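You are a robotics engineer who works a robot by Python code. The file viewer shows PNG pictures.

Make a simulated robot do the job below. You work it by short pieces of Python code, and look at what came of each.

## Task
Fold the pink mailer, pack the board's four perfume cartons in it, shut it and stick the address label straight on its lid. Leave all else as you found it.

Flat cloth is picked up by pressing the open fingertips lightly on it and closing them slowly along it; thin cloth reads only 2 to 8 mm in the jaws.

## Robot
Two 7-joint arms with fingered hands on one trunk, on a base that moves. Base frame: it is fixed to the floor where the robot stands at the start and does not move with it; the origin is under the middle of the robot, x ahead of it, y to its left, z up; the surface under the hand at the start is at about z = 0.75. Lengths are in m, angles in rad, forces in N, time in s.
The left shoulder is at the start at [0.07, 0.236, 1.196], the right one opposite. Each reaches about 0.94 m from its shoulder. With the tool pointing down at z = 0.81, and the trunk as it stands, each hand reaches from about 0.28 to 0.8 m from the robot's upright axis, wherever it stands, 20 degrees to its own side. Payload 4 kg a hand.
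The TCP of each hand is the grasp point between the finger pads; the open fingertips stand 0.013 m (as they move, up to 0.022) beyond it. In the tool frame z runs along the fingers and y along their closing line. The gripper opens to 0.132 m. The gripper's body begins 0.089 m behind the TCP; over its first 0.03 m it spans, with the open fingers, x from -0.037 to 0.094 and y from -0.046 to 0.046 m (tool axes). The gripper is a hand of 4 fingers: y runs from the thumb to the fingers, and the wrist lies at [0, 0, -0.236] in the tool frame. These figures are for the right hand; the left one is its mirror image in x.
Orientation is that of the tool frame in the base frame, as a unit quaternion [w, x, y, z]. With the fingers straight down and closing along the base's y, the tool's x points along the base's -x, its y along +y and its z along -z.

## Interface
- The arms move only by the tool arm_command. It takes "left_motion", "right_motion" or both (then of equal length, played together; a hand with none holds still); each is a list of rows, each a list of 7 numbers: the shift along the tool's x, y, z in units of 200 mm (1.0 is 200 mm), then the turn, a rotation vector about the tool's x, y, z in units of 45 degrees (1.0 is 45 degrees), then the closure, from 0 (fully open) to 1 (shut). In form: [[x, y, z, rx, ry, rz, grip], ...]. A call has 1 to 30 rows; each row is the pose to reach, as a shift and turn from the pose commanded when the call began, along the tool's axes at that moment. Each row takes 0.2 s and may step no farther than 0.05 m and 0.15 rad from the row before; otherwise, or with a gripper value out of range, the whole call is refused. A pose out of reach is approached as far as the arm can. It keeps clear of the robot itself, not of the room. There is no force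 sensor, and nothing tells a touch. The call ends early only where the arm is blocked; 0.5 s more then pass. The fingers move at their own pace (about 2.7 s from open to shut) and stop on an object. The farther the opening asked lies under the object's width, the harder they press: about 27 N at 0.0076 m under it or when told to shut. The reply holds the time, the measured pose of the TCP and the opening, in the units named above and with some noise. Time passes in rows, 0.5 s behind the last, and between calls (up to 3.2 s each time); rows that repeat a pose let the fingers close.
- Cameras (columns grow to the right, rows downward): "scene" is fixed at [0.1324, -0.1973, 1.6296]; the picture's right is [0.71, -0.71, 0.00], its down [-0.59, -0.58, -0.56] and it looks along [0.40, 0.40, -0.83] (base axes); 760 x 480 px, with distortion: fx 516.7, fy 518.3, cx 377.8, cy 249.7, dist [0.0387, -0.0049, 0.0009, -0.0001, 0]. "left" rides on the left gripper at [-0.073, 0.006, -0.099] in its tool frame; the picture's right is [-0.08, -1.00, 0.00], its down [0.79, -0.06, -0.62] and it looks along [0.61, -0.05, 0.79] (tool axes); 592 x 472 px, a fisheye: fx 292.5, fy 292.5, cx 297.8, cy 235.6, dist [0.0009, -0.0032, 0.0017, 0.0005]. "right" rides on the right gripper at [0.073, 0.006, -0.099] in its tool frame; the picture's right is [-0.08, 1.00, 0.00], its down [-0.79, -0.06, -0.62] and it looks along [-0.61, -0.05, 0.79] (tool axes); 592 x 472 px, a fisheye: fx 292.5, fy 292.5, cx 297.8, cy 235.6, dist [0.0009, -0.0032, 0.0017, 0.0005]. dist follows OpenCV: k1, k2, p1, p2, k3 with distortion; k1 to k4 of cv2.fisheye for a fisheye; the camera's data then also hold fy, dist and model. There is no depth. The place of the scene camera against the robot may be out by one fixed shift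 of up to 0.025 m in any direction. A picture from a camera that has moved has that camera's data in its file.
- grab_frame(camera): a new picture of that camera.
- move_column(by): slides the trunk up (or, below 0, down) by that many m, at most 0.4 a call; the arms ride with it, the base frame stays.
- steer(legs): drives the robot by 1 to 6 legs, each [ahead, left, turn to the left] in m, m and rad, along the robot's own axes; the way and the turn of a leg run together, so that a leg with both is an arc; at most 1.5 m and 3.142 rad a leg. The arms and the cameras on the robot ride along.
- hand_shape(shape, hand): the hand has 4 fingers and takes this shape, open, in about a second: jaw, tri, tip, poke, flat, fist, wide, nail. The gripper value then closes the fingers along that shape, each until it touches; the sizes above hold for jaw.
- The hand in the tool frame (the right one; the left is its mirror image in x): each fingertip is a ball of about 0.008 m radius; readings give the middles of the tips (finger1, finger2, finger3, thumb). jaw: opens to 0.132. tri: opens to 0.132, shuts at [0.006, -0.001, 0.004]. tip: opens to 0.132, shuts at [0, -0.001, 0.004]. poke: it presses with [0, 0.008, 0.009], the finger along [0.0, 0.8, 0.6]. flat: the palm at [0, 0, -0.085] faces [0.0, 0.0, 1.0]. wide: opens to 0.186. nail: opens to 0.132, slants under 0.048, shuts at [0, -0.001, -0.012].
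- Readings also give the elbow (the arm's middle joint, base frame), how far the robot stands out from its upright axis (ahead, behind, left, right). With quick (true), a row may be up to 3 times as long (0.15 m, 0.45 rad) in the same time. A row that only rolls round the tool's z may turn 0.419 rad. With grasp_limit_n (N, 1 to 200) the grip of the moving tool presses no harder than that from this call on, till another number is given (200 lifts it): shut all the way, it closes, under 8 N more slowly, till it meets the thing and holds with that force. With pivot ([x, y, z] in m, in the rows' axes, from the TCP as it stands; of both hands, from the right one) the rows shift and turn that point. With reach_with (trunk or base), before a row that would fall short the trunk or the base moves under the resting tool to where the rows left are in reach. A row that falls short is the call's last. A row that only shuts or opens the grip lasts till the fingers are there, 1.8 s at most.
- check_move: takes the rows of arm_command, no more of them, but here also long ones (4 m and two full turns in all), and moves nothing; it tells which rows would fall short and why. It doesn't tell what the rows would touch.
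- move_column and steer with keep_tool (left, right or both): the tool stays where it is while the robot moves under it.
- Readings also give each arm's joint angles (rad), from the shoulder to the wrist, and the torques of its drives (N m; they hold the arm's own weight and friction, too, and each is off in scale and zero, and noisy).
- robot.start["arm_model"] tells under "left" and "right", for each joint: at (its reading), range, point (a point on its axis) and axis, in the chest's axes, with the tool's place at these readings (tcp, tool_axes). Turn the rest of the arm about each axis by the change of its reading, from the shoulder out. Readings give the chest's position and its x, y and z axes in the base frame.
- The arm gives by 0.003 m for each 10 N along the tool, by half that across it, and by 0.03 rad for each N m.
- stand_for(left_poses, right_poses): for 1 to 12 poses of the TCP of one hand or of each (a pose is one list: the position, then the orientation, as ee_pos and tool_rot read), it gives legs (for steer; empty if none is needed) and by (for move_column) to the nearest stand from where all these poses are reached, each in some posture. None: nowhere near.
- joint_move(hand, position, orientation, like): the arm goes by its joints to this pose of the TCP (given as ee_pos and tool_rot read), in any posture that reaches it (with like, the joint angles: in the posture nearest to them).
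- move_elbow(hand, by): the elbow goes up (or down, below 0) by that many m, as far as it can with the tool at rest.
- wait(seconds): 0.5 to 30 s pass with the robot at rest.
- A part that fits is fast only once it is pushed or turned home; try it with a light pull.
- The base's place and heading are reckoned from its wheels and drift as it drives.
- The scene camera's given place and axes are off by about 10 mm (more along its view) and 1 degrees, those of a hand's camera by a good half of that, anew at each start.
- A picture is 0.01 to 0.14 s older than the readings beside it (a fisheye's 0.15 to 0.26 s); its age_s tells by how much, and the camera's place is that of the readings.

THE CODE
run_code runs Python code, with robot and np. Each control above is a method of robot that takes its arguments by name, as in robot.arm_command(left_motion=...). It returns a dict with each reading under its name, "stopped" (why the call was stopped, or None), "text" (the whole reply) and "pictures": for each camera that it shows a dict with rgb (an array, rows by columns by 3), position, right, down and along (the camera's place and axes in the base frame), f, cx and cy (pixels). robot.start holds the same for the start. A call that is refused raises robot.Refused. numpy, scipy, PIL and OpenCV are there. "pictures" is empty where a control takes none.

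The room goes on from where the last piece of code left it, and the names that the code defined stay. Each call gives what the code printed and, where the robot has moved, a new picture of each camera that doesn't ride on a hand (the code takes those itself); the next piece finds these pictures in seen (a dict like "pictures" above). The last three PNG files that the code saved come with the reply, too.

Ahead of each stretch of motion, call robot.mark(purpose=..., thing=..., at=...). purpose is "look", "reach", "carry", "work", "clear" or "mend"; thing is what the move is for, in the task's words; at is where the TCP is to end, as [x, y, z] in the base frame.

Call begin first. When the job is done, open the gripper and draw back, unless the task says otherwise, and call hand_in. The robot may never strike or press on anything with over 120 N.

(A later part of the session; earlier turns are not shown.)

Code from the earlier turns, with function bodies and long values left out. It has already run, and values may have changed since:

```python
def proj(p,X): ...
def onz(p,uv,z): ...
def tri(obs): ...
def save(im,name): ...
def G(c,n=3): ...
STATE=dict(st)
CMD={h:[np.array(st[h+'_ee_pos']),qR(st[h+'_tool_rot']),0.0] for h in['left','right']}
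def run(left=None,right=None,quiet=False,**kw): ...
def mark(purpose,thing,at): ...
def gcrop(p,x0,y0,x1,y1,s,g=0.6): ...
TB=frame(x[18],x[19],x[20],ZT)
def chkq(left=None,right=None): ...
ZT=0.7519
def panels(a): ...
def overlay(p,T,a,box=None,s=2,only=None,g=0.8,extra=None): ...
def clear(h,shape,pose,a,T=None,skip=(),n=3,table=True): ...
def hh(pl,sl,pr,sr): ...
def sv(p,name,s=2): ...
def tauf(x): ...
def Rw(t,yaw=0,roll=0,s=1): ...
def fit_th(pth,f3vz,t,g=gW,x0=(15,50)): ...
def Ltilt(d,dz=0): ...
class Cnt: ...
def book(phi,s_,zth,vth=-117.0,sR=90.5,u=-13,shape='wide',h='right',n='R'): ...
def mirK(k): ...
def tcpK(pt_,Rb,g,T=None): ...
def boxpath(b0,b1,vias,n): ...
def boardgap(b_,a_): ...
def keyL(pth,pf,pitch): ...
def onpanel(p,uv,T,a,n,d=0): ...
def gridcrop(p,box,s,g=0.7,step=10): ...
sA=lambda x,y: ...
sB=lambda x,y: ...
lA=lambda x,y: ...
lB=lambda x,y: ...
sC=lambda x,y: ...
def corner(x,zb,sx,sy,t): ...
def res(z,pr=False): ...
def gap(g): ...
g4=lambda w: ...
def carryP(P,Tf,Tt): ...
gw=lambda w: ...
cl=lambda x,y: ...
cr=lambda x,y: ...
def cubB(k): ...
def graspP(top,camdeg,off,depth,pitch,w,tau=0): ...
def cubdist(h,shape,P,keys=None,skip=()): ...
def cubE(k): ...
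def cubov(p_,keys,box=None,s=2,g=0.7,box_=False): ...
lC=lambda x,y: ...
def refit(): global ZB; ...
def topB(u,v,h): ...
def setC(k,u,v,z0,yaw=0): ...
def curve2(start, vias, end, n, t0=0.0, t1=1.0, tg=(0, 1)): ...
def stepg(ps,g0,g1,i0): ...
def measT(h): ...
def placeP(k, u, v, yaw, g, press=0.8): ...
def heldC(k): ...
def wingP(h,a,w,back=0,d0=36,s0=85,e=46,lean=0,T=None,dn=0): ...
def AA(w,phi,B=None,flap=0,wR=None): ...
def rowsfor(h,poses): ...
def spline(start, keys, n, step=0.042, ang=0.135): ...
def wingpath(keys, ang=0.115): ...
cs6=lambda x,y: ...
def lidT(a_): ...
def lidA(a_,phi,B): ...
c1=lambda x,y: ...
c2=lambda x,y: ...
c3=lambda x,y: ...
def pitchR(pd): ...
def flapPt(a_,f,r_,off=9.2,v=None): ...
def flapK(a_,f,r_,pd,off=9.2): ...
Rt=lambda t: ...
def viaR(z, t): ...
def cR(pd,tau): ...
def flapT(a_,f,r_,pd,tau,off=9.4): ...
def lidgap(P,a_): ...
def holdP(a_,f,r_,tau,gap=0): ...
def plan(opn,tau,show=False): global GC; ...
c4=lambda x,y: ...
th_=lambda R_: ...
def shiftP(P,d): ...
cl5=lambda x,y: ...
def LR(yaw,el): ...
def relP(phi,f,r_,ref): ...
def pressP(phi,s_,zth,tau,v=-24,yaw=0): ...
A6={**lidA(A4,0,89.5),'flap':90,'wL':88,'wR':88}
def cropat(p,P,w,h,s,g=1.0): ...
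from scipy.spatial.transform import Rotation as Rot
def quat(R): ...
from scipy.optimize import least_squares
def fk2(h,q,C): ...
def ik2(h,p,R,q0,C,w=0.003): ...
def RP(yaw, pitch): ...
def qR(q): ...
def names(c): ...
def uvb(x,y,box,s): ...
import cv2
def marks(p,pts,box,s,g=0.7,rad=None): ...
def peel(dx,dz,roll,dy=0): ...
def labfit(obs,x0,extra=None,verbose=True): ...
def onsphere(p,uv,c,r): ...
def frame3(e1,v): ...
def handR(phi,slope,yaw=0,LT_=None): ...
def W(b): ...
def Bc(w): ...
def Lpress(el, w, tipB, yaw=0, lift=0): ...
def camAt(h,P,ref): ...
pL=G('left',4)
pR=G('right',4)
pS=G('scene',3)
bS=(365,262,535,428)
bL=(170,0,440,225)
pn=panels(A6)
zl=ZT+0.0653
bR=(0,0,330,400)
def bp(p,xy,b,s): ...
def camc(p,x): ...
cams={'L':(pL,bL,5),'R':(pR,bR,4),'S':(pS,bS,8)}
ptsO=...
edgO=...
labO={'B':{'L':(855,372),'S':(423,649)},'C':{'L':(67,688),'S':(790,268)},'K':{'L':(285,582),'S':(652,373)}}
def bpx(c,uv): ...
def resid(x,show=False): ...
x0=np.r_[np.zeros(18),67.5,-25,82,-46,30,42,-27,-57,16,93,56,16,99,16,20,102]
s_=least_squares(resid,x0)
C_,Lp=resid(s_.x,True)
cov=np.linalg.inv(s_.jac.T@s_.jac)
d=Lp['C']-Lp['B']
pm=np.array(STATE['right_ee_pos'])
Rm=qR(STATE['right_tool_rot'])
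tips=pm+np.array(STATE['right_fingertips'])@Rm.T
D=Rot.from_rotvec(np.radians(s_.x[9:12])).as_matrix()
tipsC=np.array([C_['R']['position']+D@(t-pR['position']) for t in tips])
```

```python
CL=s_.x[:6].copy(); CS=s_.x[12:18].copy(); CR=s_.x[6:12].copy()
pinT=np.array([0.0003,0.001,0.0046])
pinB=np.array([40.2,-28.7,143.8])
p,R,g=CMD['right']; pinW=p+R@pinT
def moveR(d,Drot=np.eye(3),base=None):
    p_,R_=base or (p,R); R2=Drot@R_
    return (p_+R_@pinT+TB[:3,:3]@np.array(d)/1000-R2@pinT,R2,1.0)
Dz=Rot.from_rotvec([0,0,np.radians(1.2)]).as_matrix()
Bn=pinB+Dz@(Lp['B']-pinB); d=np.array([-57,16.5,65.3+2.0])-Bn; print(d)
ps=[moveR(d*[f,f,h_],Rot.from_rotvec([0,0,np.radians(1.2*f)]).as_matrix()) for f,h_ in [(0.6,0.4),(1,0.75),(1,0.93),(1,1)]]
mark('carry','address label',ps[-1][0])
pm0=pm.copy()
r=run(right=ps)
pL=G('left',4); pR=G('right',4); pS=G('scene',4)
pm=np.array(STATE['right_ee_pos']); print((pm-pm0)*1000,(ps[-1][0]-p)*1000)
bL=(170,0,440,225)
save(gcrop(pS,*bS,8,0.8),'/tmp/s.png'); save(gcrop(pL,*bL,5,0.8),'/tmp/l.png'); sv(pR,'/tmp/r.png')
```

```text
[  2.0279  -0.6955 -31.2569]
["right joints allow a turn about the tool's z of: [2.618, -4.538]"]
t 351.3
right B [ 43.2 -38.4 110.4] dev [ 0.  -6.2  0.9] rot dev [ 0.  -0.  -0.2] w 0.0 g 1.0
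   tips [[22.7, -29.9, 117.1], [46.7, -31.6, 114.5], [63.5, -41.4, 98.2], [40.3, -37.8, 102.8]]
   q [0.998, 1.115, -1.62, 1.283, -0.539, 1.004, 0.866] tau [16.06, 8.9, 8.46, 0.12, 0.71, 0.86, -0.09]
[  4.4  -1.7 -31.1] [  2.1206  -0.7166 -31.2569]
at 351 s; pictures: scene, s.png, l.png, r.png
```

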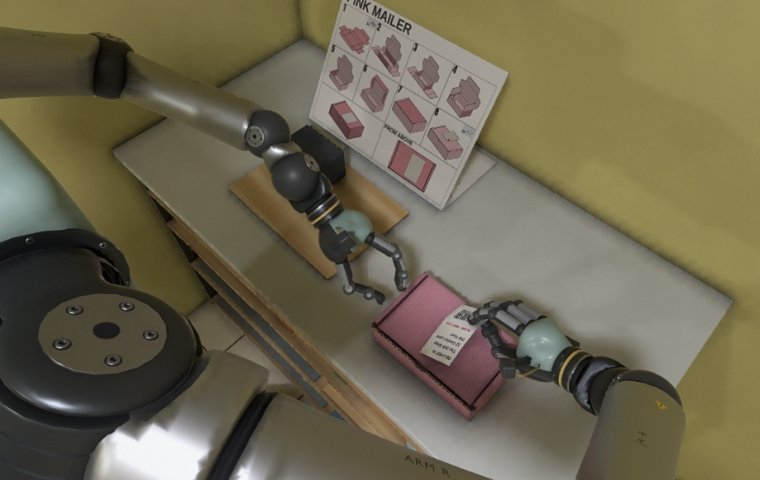

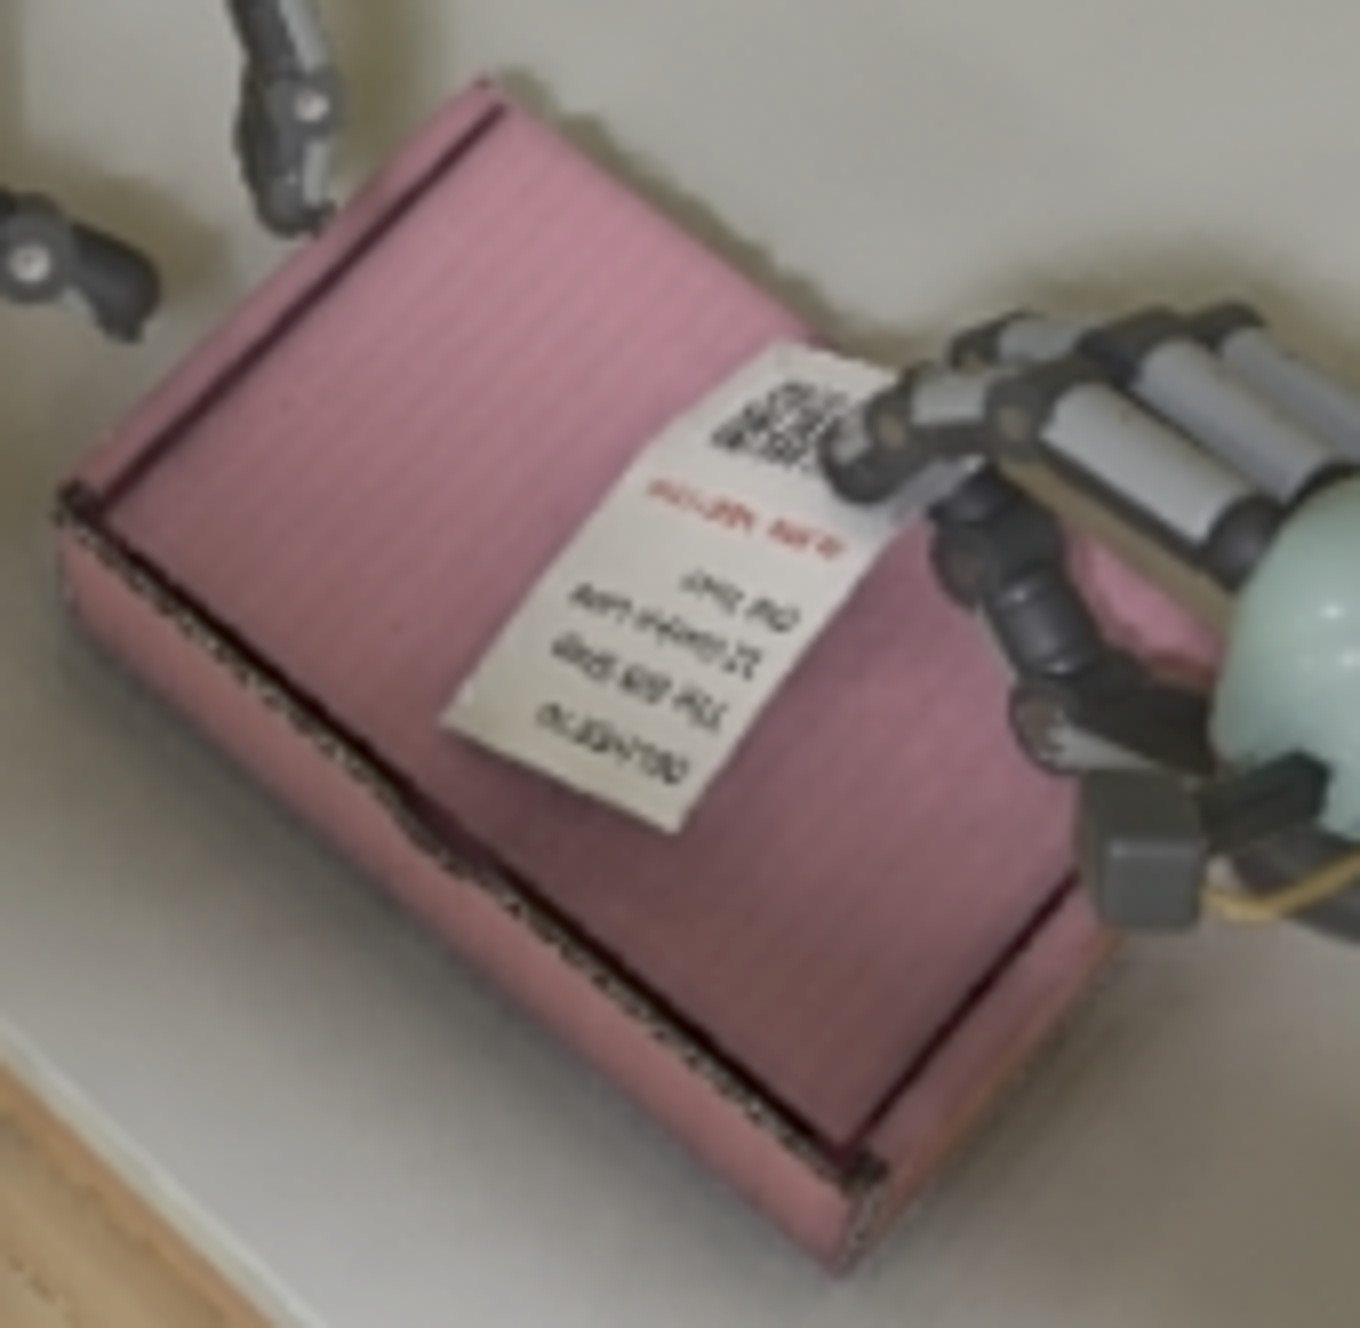

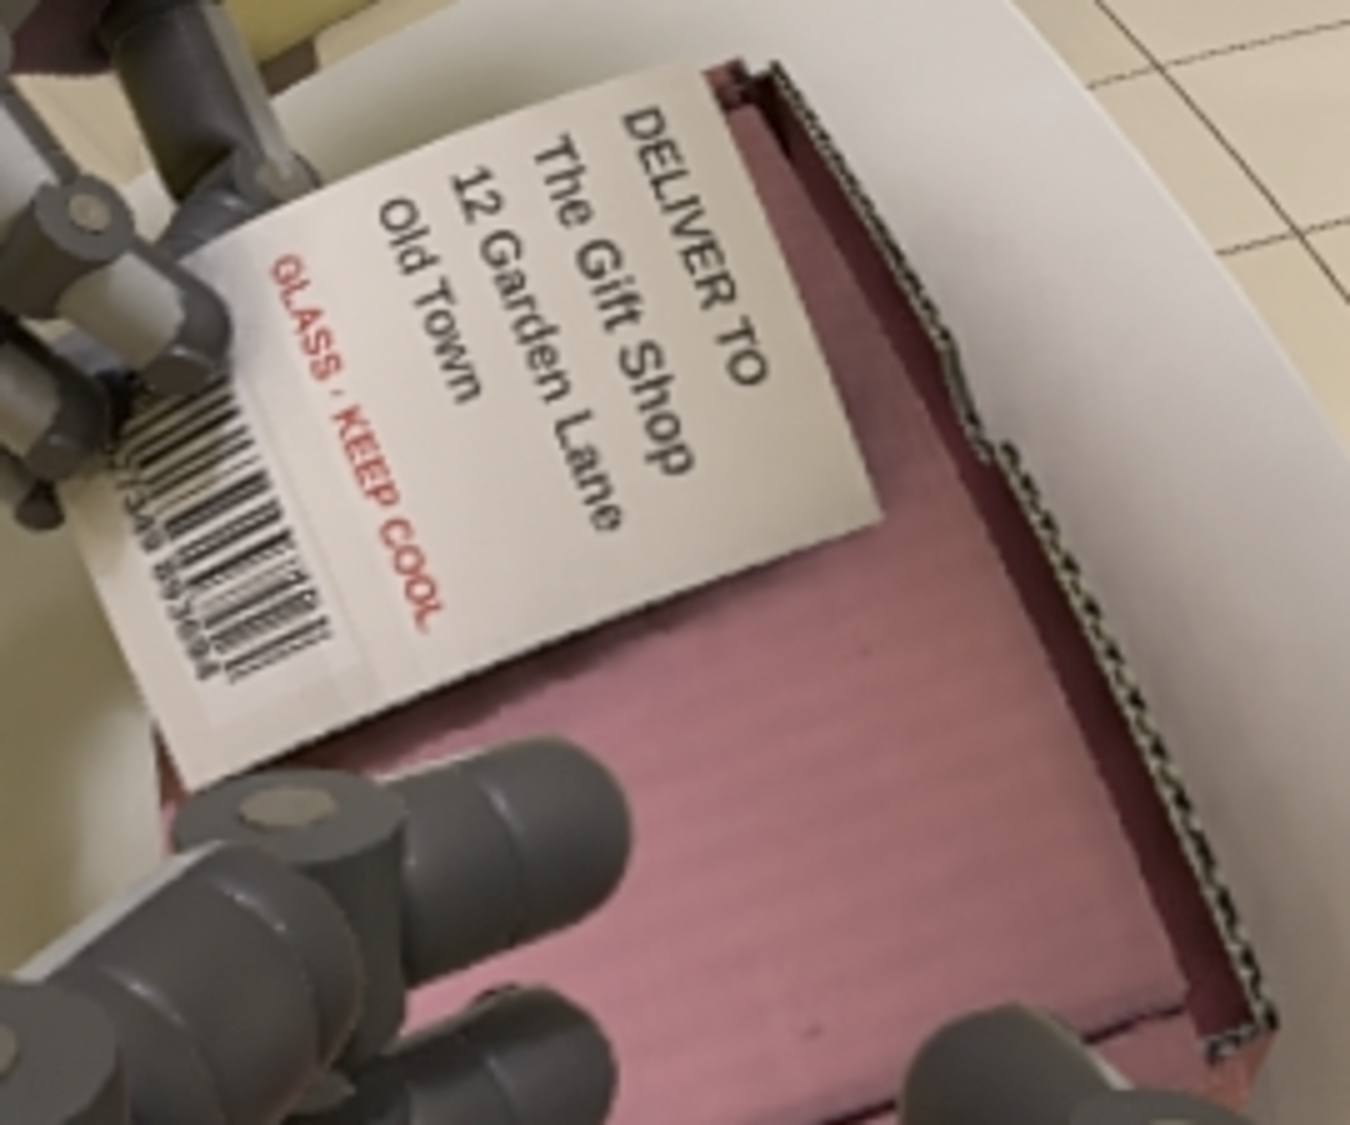

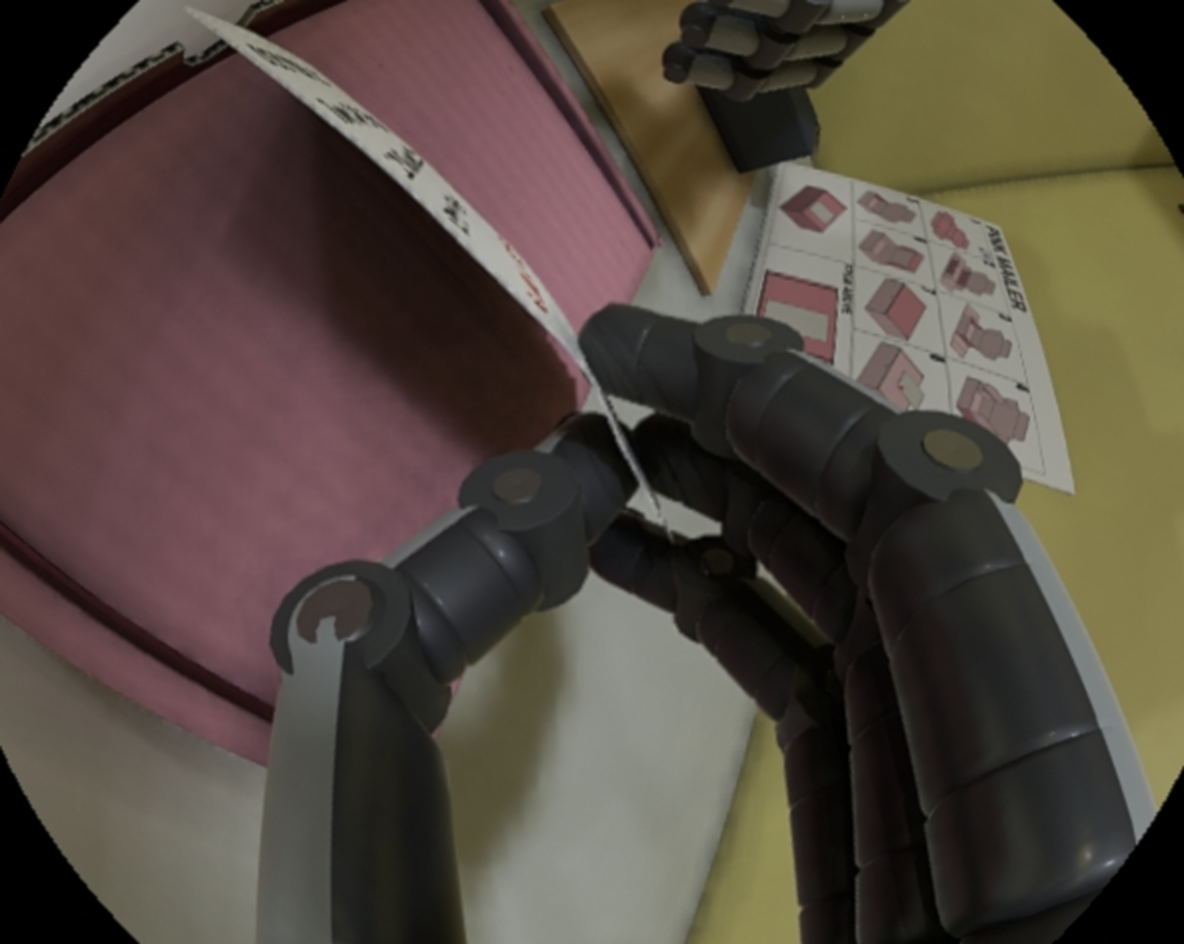

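```python
cL,cS=C_['L'],C_['S']
def T2(l,s): 
    P,e=tri([(cL,uvb(*l,bL,5)),(cS,uvb(*s,bS,8))]); return np.round(Bc(P),1),np.round(e,1).tolist()
print('B',T2((885,519),(441,723)),'A',T2((698,55),(677,834)),'K',T2((392,707),(650,446)))
print('B on lid',bpx(cL,uvb(885,519,bL,5)),bpx(cS,uvb(441,723,bS,8)))
for z in (70,73,76): print(z,np.round(Bc(np.ravel(onz(cS,uvb(776,342,bS,8),ZT+z/1000))),1))
Rm=qR(STATE['right_tool_rot'])
print('pinch',pinB+Bc(pm+Rm@pinT)-Bc(pm0+(Rot.from_rotvec([0,0,np.radians(-1.2)]).as_matrix()@Rm)@pinT))
Rl=np.array([[-0.94,-0.04,0.33],[0.33,-0.15,0.93],[0.01,0.99,0.16]]); u_,_,vt=np.linalg.svd(Rl); Rl=u_@vt
print(np.round(TB[:3,:3].T@Rm@Rl,3))
```

```text
B (array([-55.2,  14.8,  63.4]), [[-0.1, 0.0], [-0.0, 0.0]]) A (array([-58.4, -43.7, 111.6]), [[-0.3, 0.0], [-0.1, 0.1]]) K (array([18.9, 20.6, 73.9]), [[1.1, -0.2], [0.3, -0.3]])
B on lid [-55.2137  16.3038] [-55.8528  14.3012]
70 [57.5 17.4 70. ]
73 [56.  16.6 73. ]
76 [54.5 15.9 76. ]
pinch [ 44.5116 -30.3684 112.7   ]
[[ 0.992  0.055  0.115]
 [-0.109  0.829  0.548]
 [-0.066 -0.556  0.828]]
at 351 s; pictures: none, as the robot has not moved
```

```python
p,R,g=CMD['right']; pin1=np.array([44.5,-30.4,112.7]); pm1=pm.copy(); Rm1=Rm.copy()
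rv=(Rot.from_rotvec([0,0,np.radians(7.2)])*Rot.from_rotvec([0,np.radians(-4.2),0])*Rot.from_rotvec([np.radians(-4),0,0])).as_rotvec()
d=np.array([3.4,0.0,-9.0])
ps=[moveR(d*f,Rot.from_rotvec(rv*f).as_matrix()) for f in (0.3,0.65,1.0)]
print(np.round(TB[:3,:3].T@ps[-1][1]@Rl,3))
offR=W(pin1)-(p+R@pinT)   # commanded -> lid frame
print(offR, clear('right','wide',(ps[-1][0]+offR,ps[-1][1],1.0),A6,n=2), chkq(right=ps))
mark('work','address label',ps[-1][0])
r=run(right=ps)
pL=G('left',4); pR=G('right',4); pS=G('scene',4)
pm=np.array(STATE['right_ee_pos']); Rm=qR(STATE['right_tool_rot'])
print('pinch',pin1+Bc(pm+Rm@pinT)-Bc(pm1+Rm1@pinT))
save(gcrop(pS,*bS,8,0.8),'/tmp/s.png'); save(gcrop(pL,*bL,5,0.8),'/tmp/l.png'); sv(pR,'/tmp/r.png')
```

```text
[[ 1.    -0.004 -0.021]
 [ 0.016  0.794  0.607]
 [ 0.014 -0.608  0.794]]
[ 0.0008 -0.0027  0.0042] [('lid', (13.7, 'thP')), ('rR', (14.2, 'thP'))] every row is in reach
["right joints allow a turn about the tool's z of: [2.793, -4.363]"]
t 352.4
right B [ 45.1 -37.8 101.3] dev [-2.  -5.6  0.5] rot dev [ 0.  -0.1 -0.4] w 0.0 g 1.0
   tips [[23.3, -31.5, 105.8], [47.4, -30.3, 105.1], [66.5, -39.0, 90.9], [42.8, -38.0, 93.5]]
   q [1.119, 1.049, -1.758, 1.218, -0.611, 1.023, 0.698] tau [18.39, 7.49, 8.41, -0.37, 0.56, 0.84, 0.06]
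pinch [ 45.9342 -29.8279 103.3265]
at 352 s; pictures: scene, s.png, l.png, r.png
```

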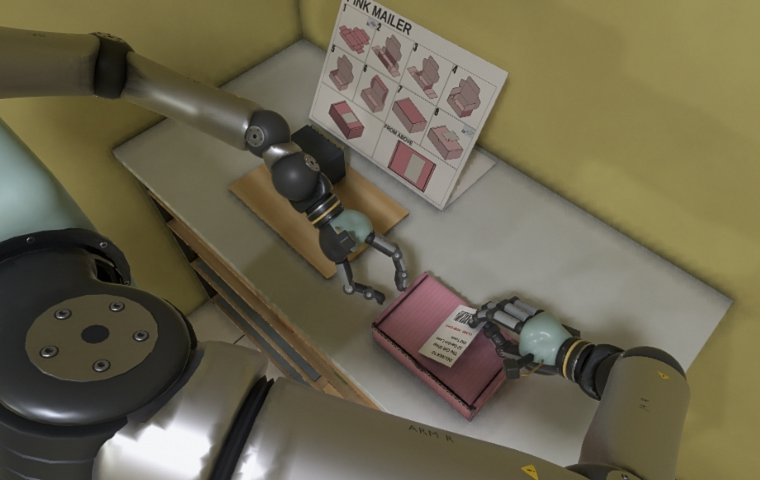

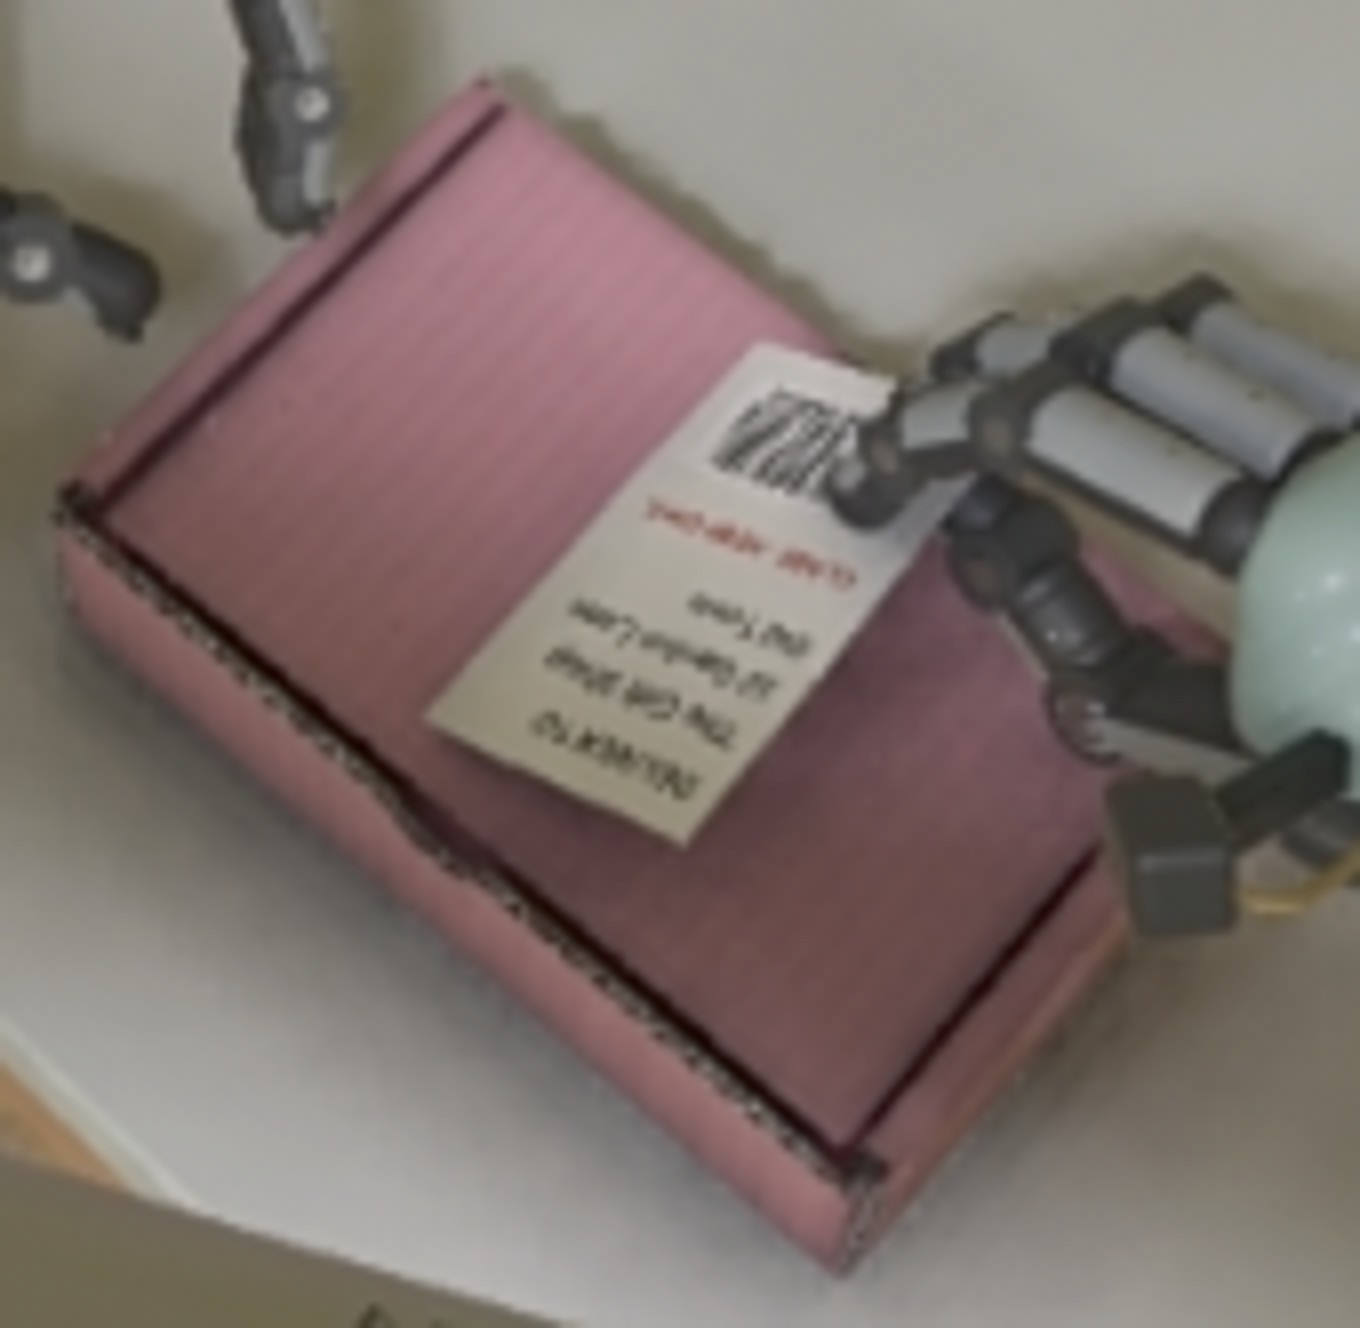

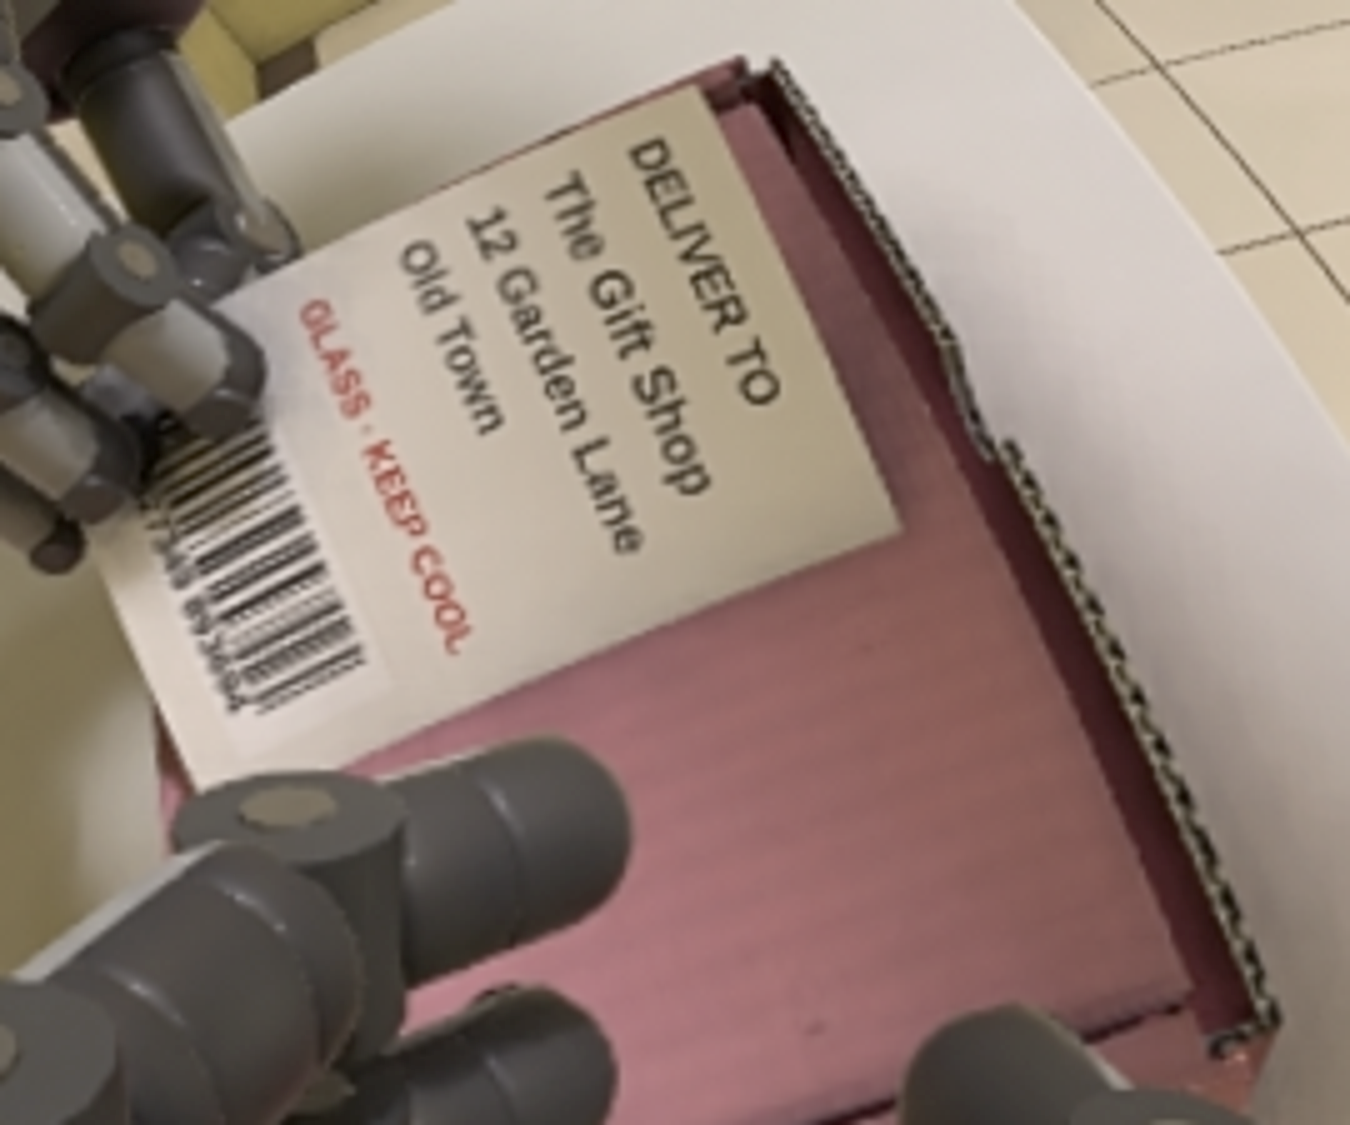

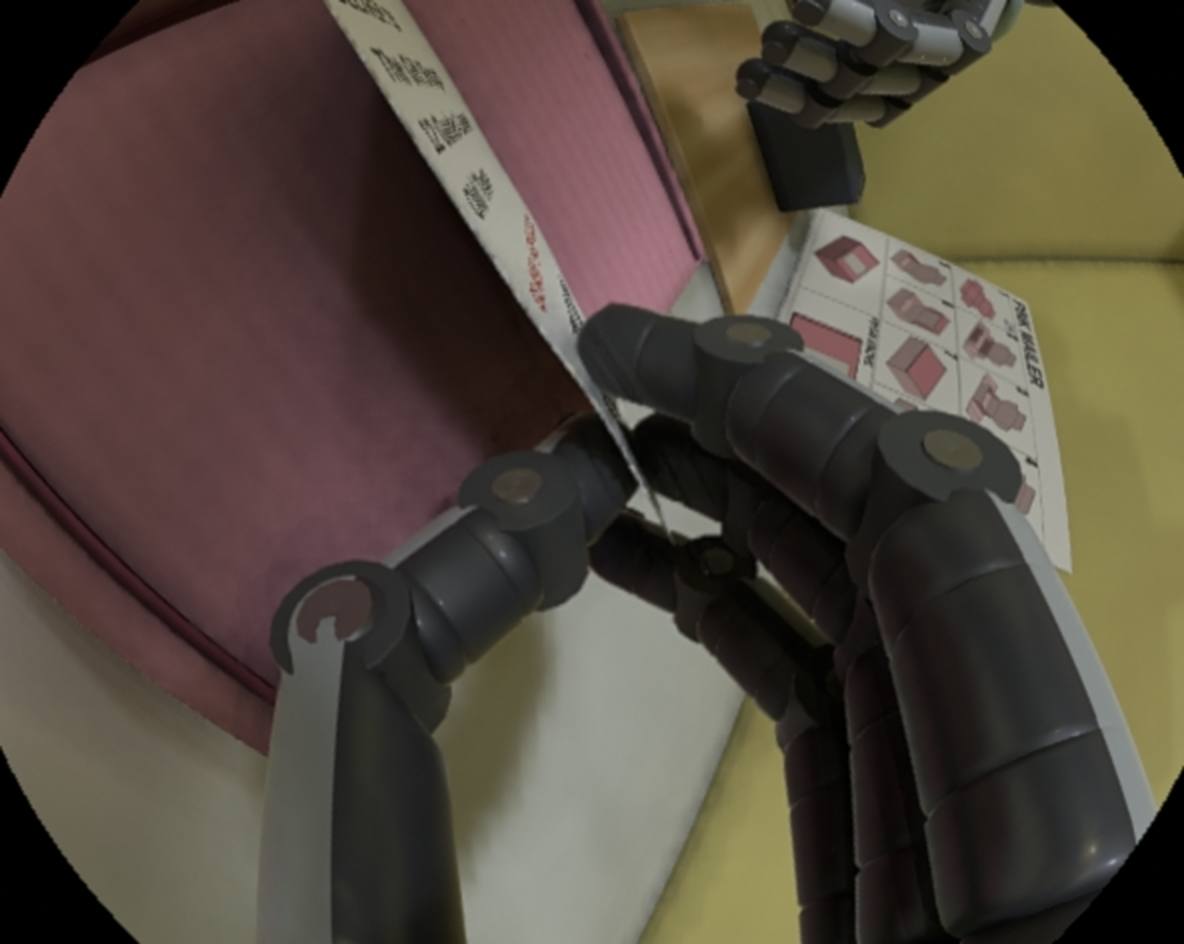

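```python
print('B',T2((907,532),(423,719)),'A',T2((700,83),(684,849)))
eL=np.array([bpx(cL,uvb(*x,bL,5)) for x in [(907,532),(760,586),(600,652),(450,715),(335,768)]]); print(np.round(eL,1))
eS=np.array([bpx(cS,uvb(*x,bS,8)) for x in [(423,719),(540,585),(660,447),(757,341)]]); print(np.round(eS,1))
print(np.degrees(np.arctan(np.polyfit(eL[:,0],eL[:,1],1)[0])),np.degrees(np.arctan(np.polyfit(eS[:,0],eS[:,1],1)[0])))
def orthoB(c,p,z=65.3,ur=(-90,90),vr=(-120,120),res=0.2,g=0.8):
    us=np.arange(ur[1],ur[0],-res); vs=np.arange(vr[1],vr[0],-res); Vv,Uu=np.meshgrid(vs,us)
    P=TB[:3,3]+np.c_[Uu.ravel(),Vv.ravel(),np.full(Uu.size,z)]/1000@TB[:3,:3].T
    uv=proj(c,P).astype(np.float32); im=cv2.remap(np.asarray(p['rgb']).astype(np.uint8),uv[:,0].reshape(Uu.shape),uv[:,1].reshape(Uu.shape),cv2.INTER_CUBIC)
    im=(255*(im/255.)**g).astype(np.uint8).copy()
    for u in range(-60,61,20):
        y=int((ur[1]-u)/res); cv2.line(im,(0,y),(14,y),(255,255,0),1); cv2.putText(im,str(u),(16,y+4),0,0.4,(255,255,0))
    for v in range(-100,101,20):
        x=int((vr[1]-v)/res); cv2.line(im,(x,0),(x,14),(255,255,0),1); cv2.putText(im,str(v),(x-10,26),0,0.4,(255,255,0))
    return im
save(orthoB(cL,pL),'/tmp/l.png'); save(orthoB(cS,pS),'/tmp/s.png')
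```

```text
B (array([-57.2,  18.1,  63.2]), [[-0.3, 0.0], [-0.1, 0.1]]) A (array([-57.3, -45.5, 105.4]), [[0.1, 0.0], [0.1, -0.0]])
[[-57.3  19.9]
 [-35.1  19.7]
 [-10.1  19.8]
 [ 14.5  19.4]
 [ 34.6  19.3]]
[[-57.7  17.6]
 [-18.6  19.1]
 [ 23.2  20.9]
 [ 57.2  21.6]]
-0.37187701510350263 2.0806143625295994
at 352 s; pictures: l.png, s.png
```

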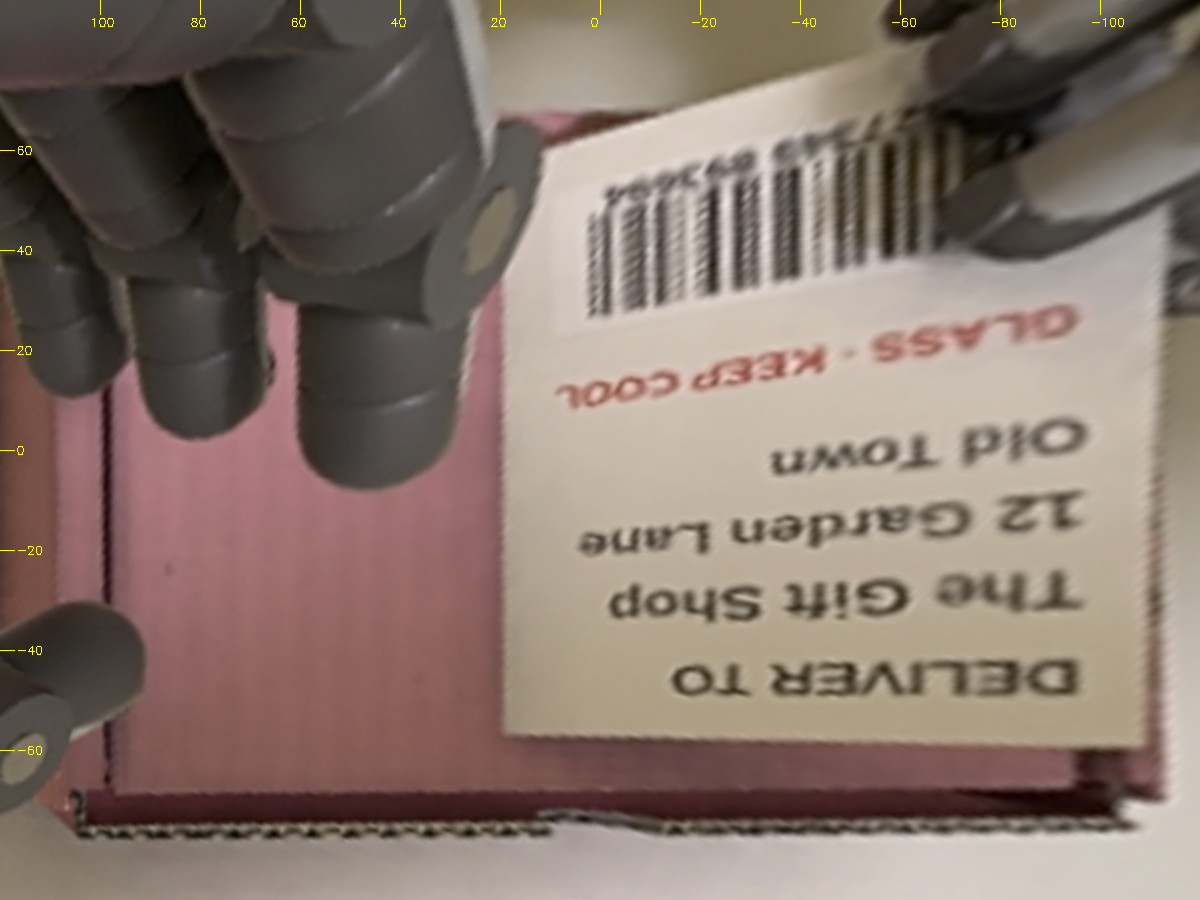

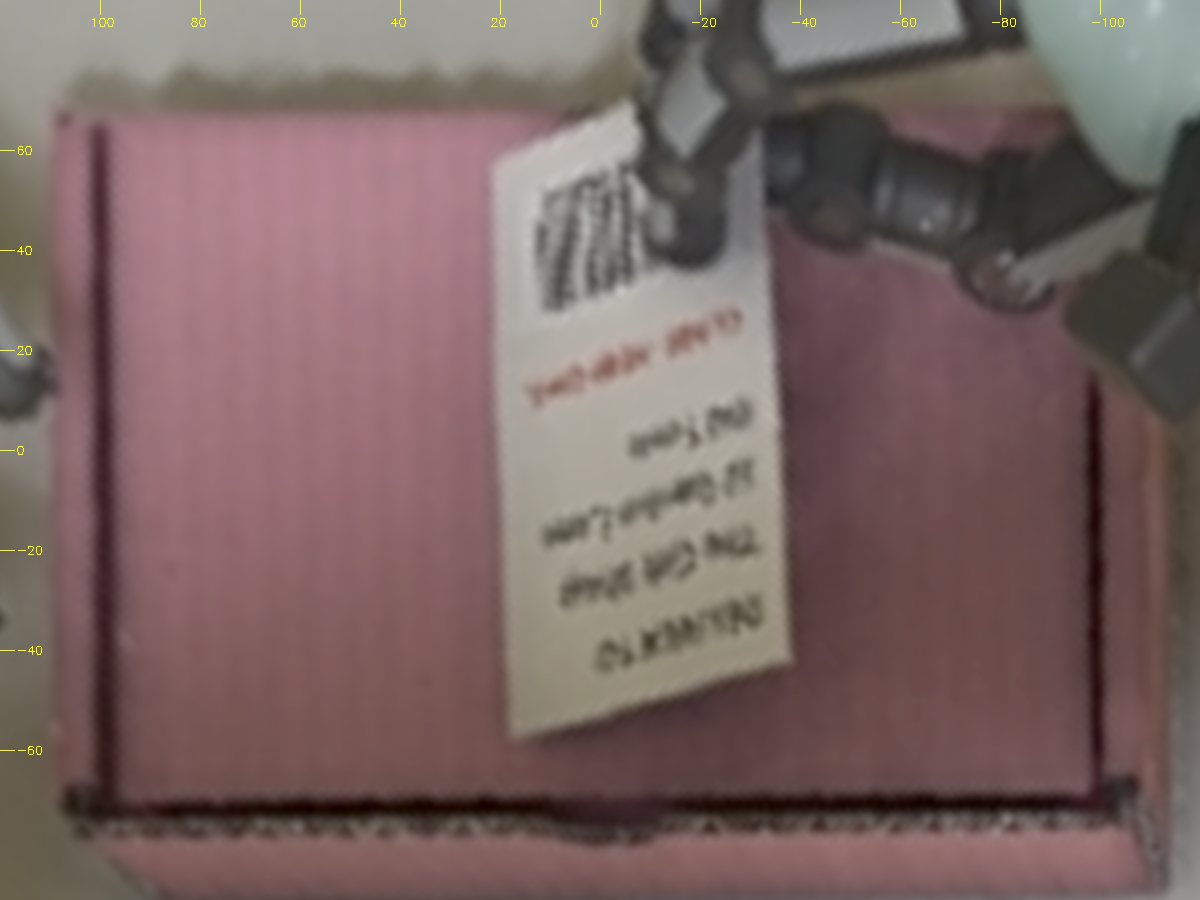

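```python
pmL=np.array(STATE['left_ee_pos']); RmL=qR(STATE['left_tool_rot']); ftL=np.array(STATE['left_fingertips']); print(ftL)
DL=Rot.from_rotvec(np.radians(CL[3:])).as_matrix(); pL_ref=cams['L'][0]
tipsL=np.array([cL['position']+DL@(pmL+RmL@t-pL_ref['position']) for t in ftL]); print(np.round([Bc(t) for t in tipsL],1))
save(marks(dict(cS,rgb=pS['rgb']),tipsL,(355,255,425,320),14,rad=0.0075),'/tmp/s.png')
save(marks(dict(cL,rgb=pL['rgb']),tipsL,(230,130,430,300),6,rad=0.0075),'/tmp/l.png')
pc,Rc,gc=CMD['left']; offL=(tipsL[2]+tipsL[3])/2-(pc+Rc@(ftL[2]+ftL[3])/2); print(offL*1000)
pR_,RR_,_=CMD['right']; offR=W([45.9,-29.8,103.3])-(pR_+RR_@pinT)
for el in (30,36):
  for um in (-22,-18):
    for z in (80,71):
        PL=Lpress(el,26,[um,8,z]); print(el,um,z,hh([PL],'wide',[(pR_+offR,RR_,1.0)],'wide'),hh([PL],'wide',[(pR_+offR,RR_,gw(14))],'wide'),clear('left','wide',PL,A6,n=1,skip=('thtip','f3tip','thD','f3D')))
```

```text
[[-0.023   0.0197  0.0052]
 [-0.0004  0.0195  0.0053]
 [ 0.0232  0.0198  0.0049]
 [ 0.0008 -0.0221  0.0041]]
[[-19.1  92.8 136.2]
 [ -8.6 104.9 120.2]
 [  2.8 117.7 104. ]
 [-44.7 117.1 103.4]]
[ 3.0059  3.0099 -0.9413]
30 -22 80 (24.1, 0, 'f2M', 'f1tip') (23.6, 0, 'f2M', 'f1tip') [('lid', (5.8, 'thtip'))]
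30 -22 71 (24.6, 0, 'f1M', 'f1tip') (24.2, 0, 'f1M', 'f1tip') [('lid', (-3.2, 'thtip'))]
30 -18 80 (22.1, 0, 'f2M', 'f1tip') (21.2, 0, 'f2M', 'f1tip') [('lid', (5.8, 'thtip'))]
30 -18 71 (21.4, 0, 'f1M', 'f1tip') (20.8, 0, 'f1M', 'f1tip') [('lid', (-3.2, 'thtip'))]
36 -22 80 (21.3, 0, 'f2M', 'f1tip') (20.8, 0, 'f2M', 'f1tip') [('lid', (5.7, 'thtip'))]
36 -22 71 (21.6, 0, 'f1M', 'f1tip') (21.7, 0, 'f1M', 'f1tip') [('lid', (-3.3, 'thtip'))]
36 -18 80 (19.0, 0, 'f2M', 'f1tip') (18.4, 0, 'f2M', 'f1tip') [('lid', (5.7, 'thtip'))]
36 -18 71 (18.2, 0, 'f1M', 'f1tip') (18.1, 0, 'f1M', 'f1tip') [('lid', (-3.3, 'thtip'))]
at 352 s; pictures: s.png, l.png
```

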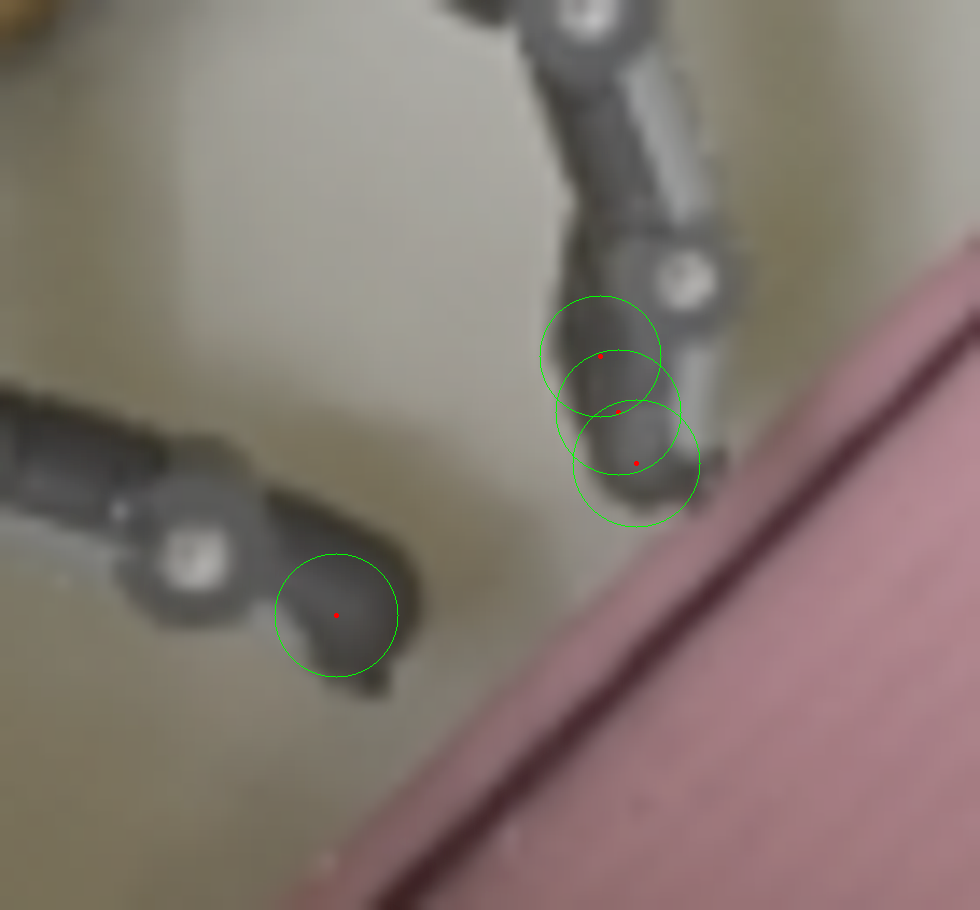

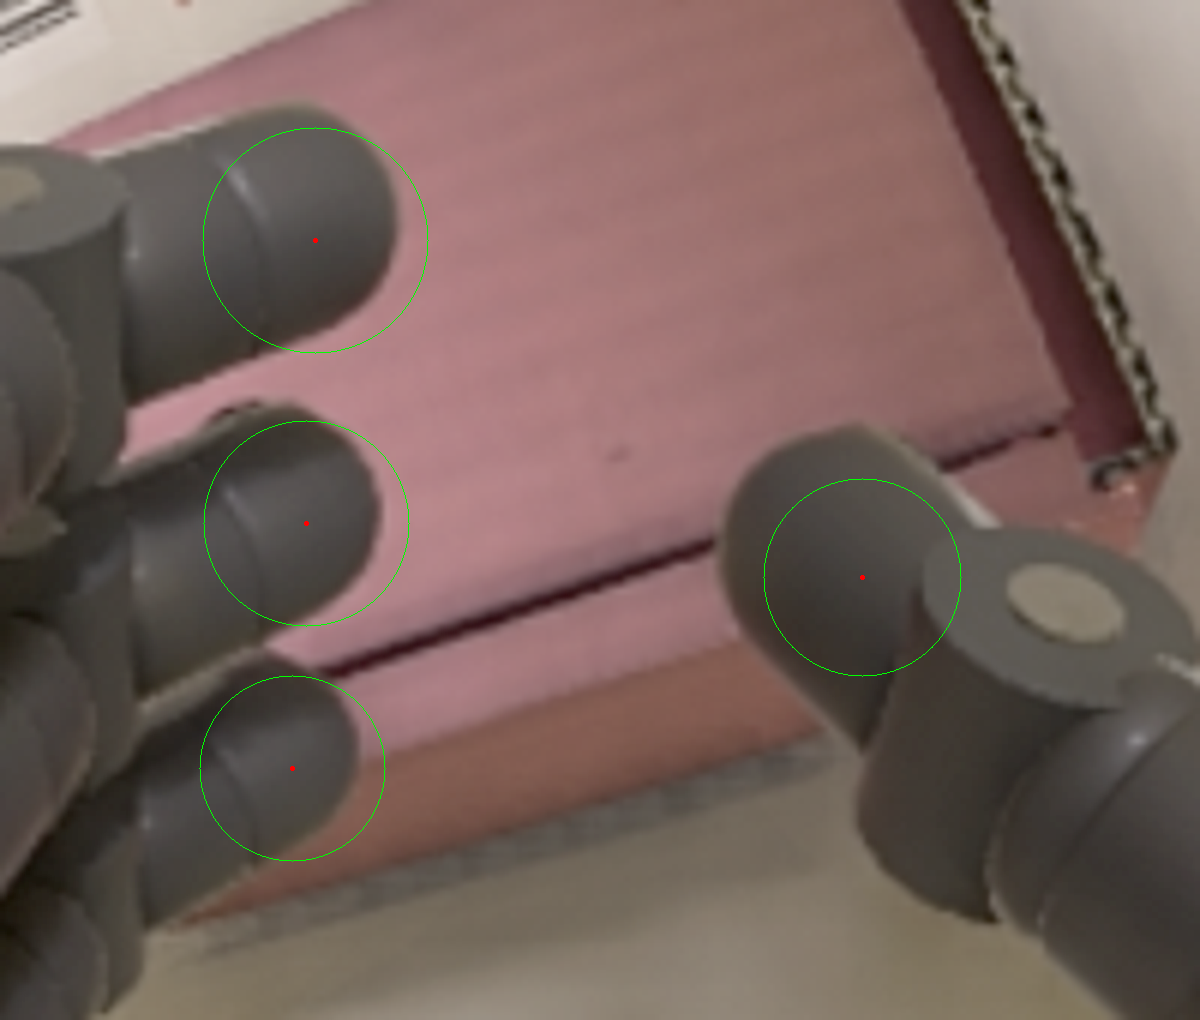

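```python
pc,Rc,gc=CMD['left']; dB=np.array([-0.5,-104.5,-22.5])
def mvL(d,base=None):
    b=base or (pc,Rc,gc); return (b[0]+TB[:3,:3]@np.array(d,float)/1000,b[1],b[2])
psL=[mvL([dB[0]*f,dB[1]*f,dB[2]*h_]) for f,h_ in [(0.22,0.1),(0.52,0.35),(0.8,0.62),(0.95,0.85),(1,1)]]
p,R,g=CMD['right']
psR=[moveR([0,0,0],Rot.from_rotvec([0,0,np.radians(-0.8*f)]).as_matrix()) for f in (0.3,0.6,1,1,1)]
mark('reach','address label',psL[-1][0])
r=run(left=psL,right=psR)
pL=G('left',4); pR=G('right',4); pS=G('scene',4)
pmL2=np.array(STATE['left_ee_pos']); print(Bc(pmL2)-Bc(pmL))
save(gcrop(pS,*bS,8,0.8),'/tmp/s.png'); sv(pL,'/tmp/l.png'); sv(pR,'/tmp/r.png')
```

```text
["left joints allow a turn about the tool's z of: [5.76, -1.745]", "right joints allow a turn about the tool's z of: [2.793, -4.363]"]
t 353.8
left B [-29.3   5.2  91.9] dev [-0.  -1.5 -1.7] rot dev [ 0.3  0.2 -0.2] w 0.0248 g 0.869
   tips [[-22.5, -16.2, 112.9], [-12.1, -4.0, 97.0], [-0.7, 9.1, 80.9], [-48.2, 7.7, 79.9]]
   q [0.857, 0.19, -1.489, 1.499, -0.511, -0.206, 1.897] tau [15.05, -4.92, 7.36, 5.36, 1.36, 0.39, -0.07]
right B [ 45.6 -37.7 101.1] dev [-1.4 -5.5  0.3] rot dev [ 0.  0. -0.] w 0.0 g 1.0
   tips [[23.9, -31.2, 105.7], [48.0, -30.3, 104.9], [67.0, -39.1, 90.7], [43.3, -37.9, 93.3]]
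   q [1.112, 1.056, -1.745, 1.227, -0.606, 1.012, 0.709] tau [17.05, 5.95, 7.14, -0.45, 0.66, 1.0, 0.03]
[  -1.7485 -103.3086  -22.5   ]
at 354 s; pictures: scene, s.png, l.png, r.png
```

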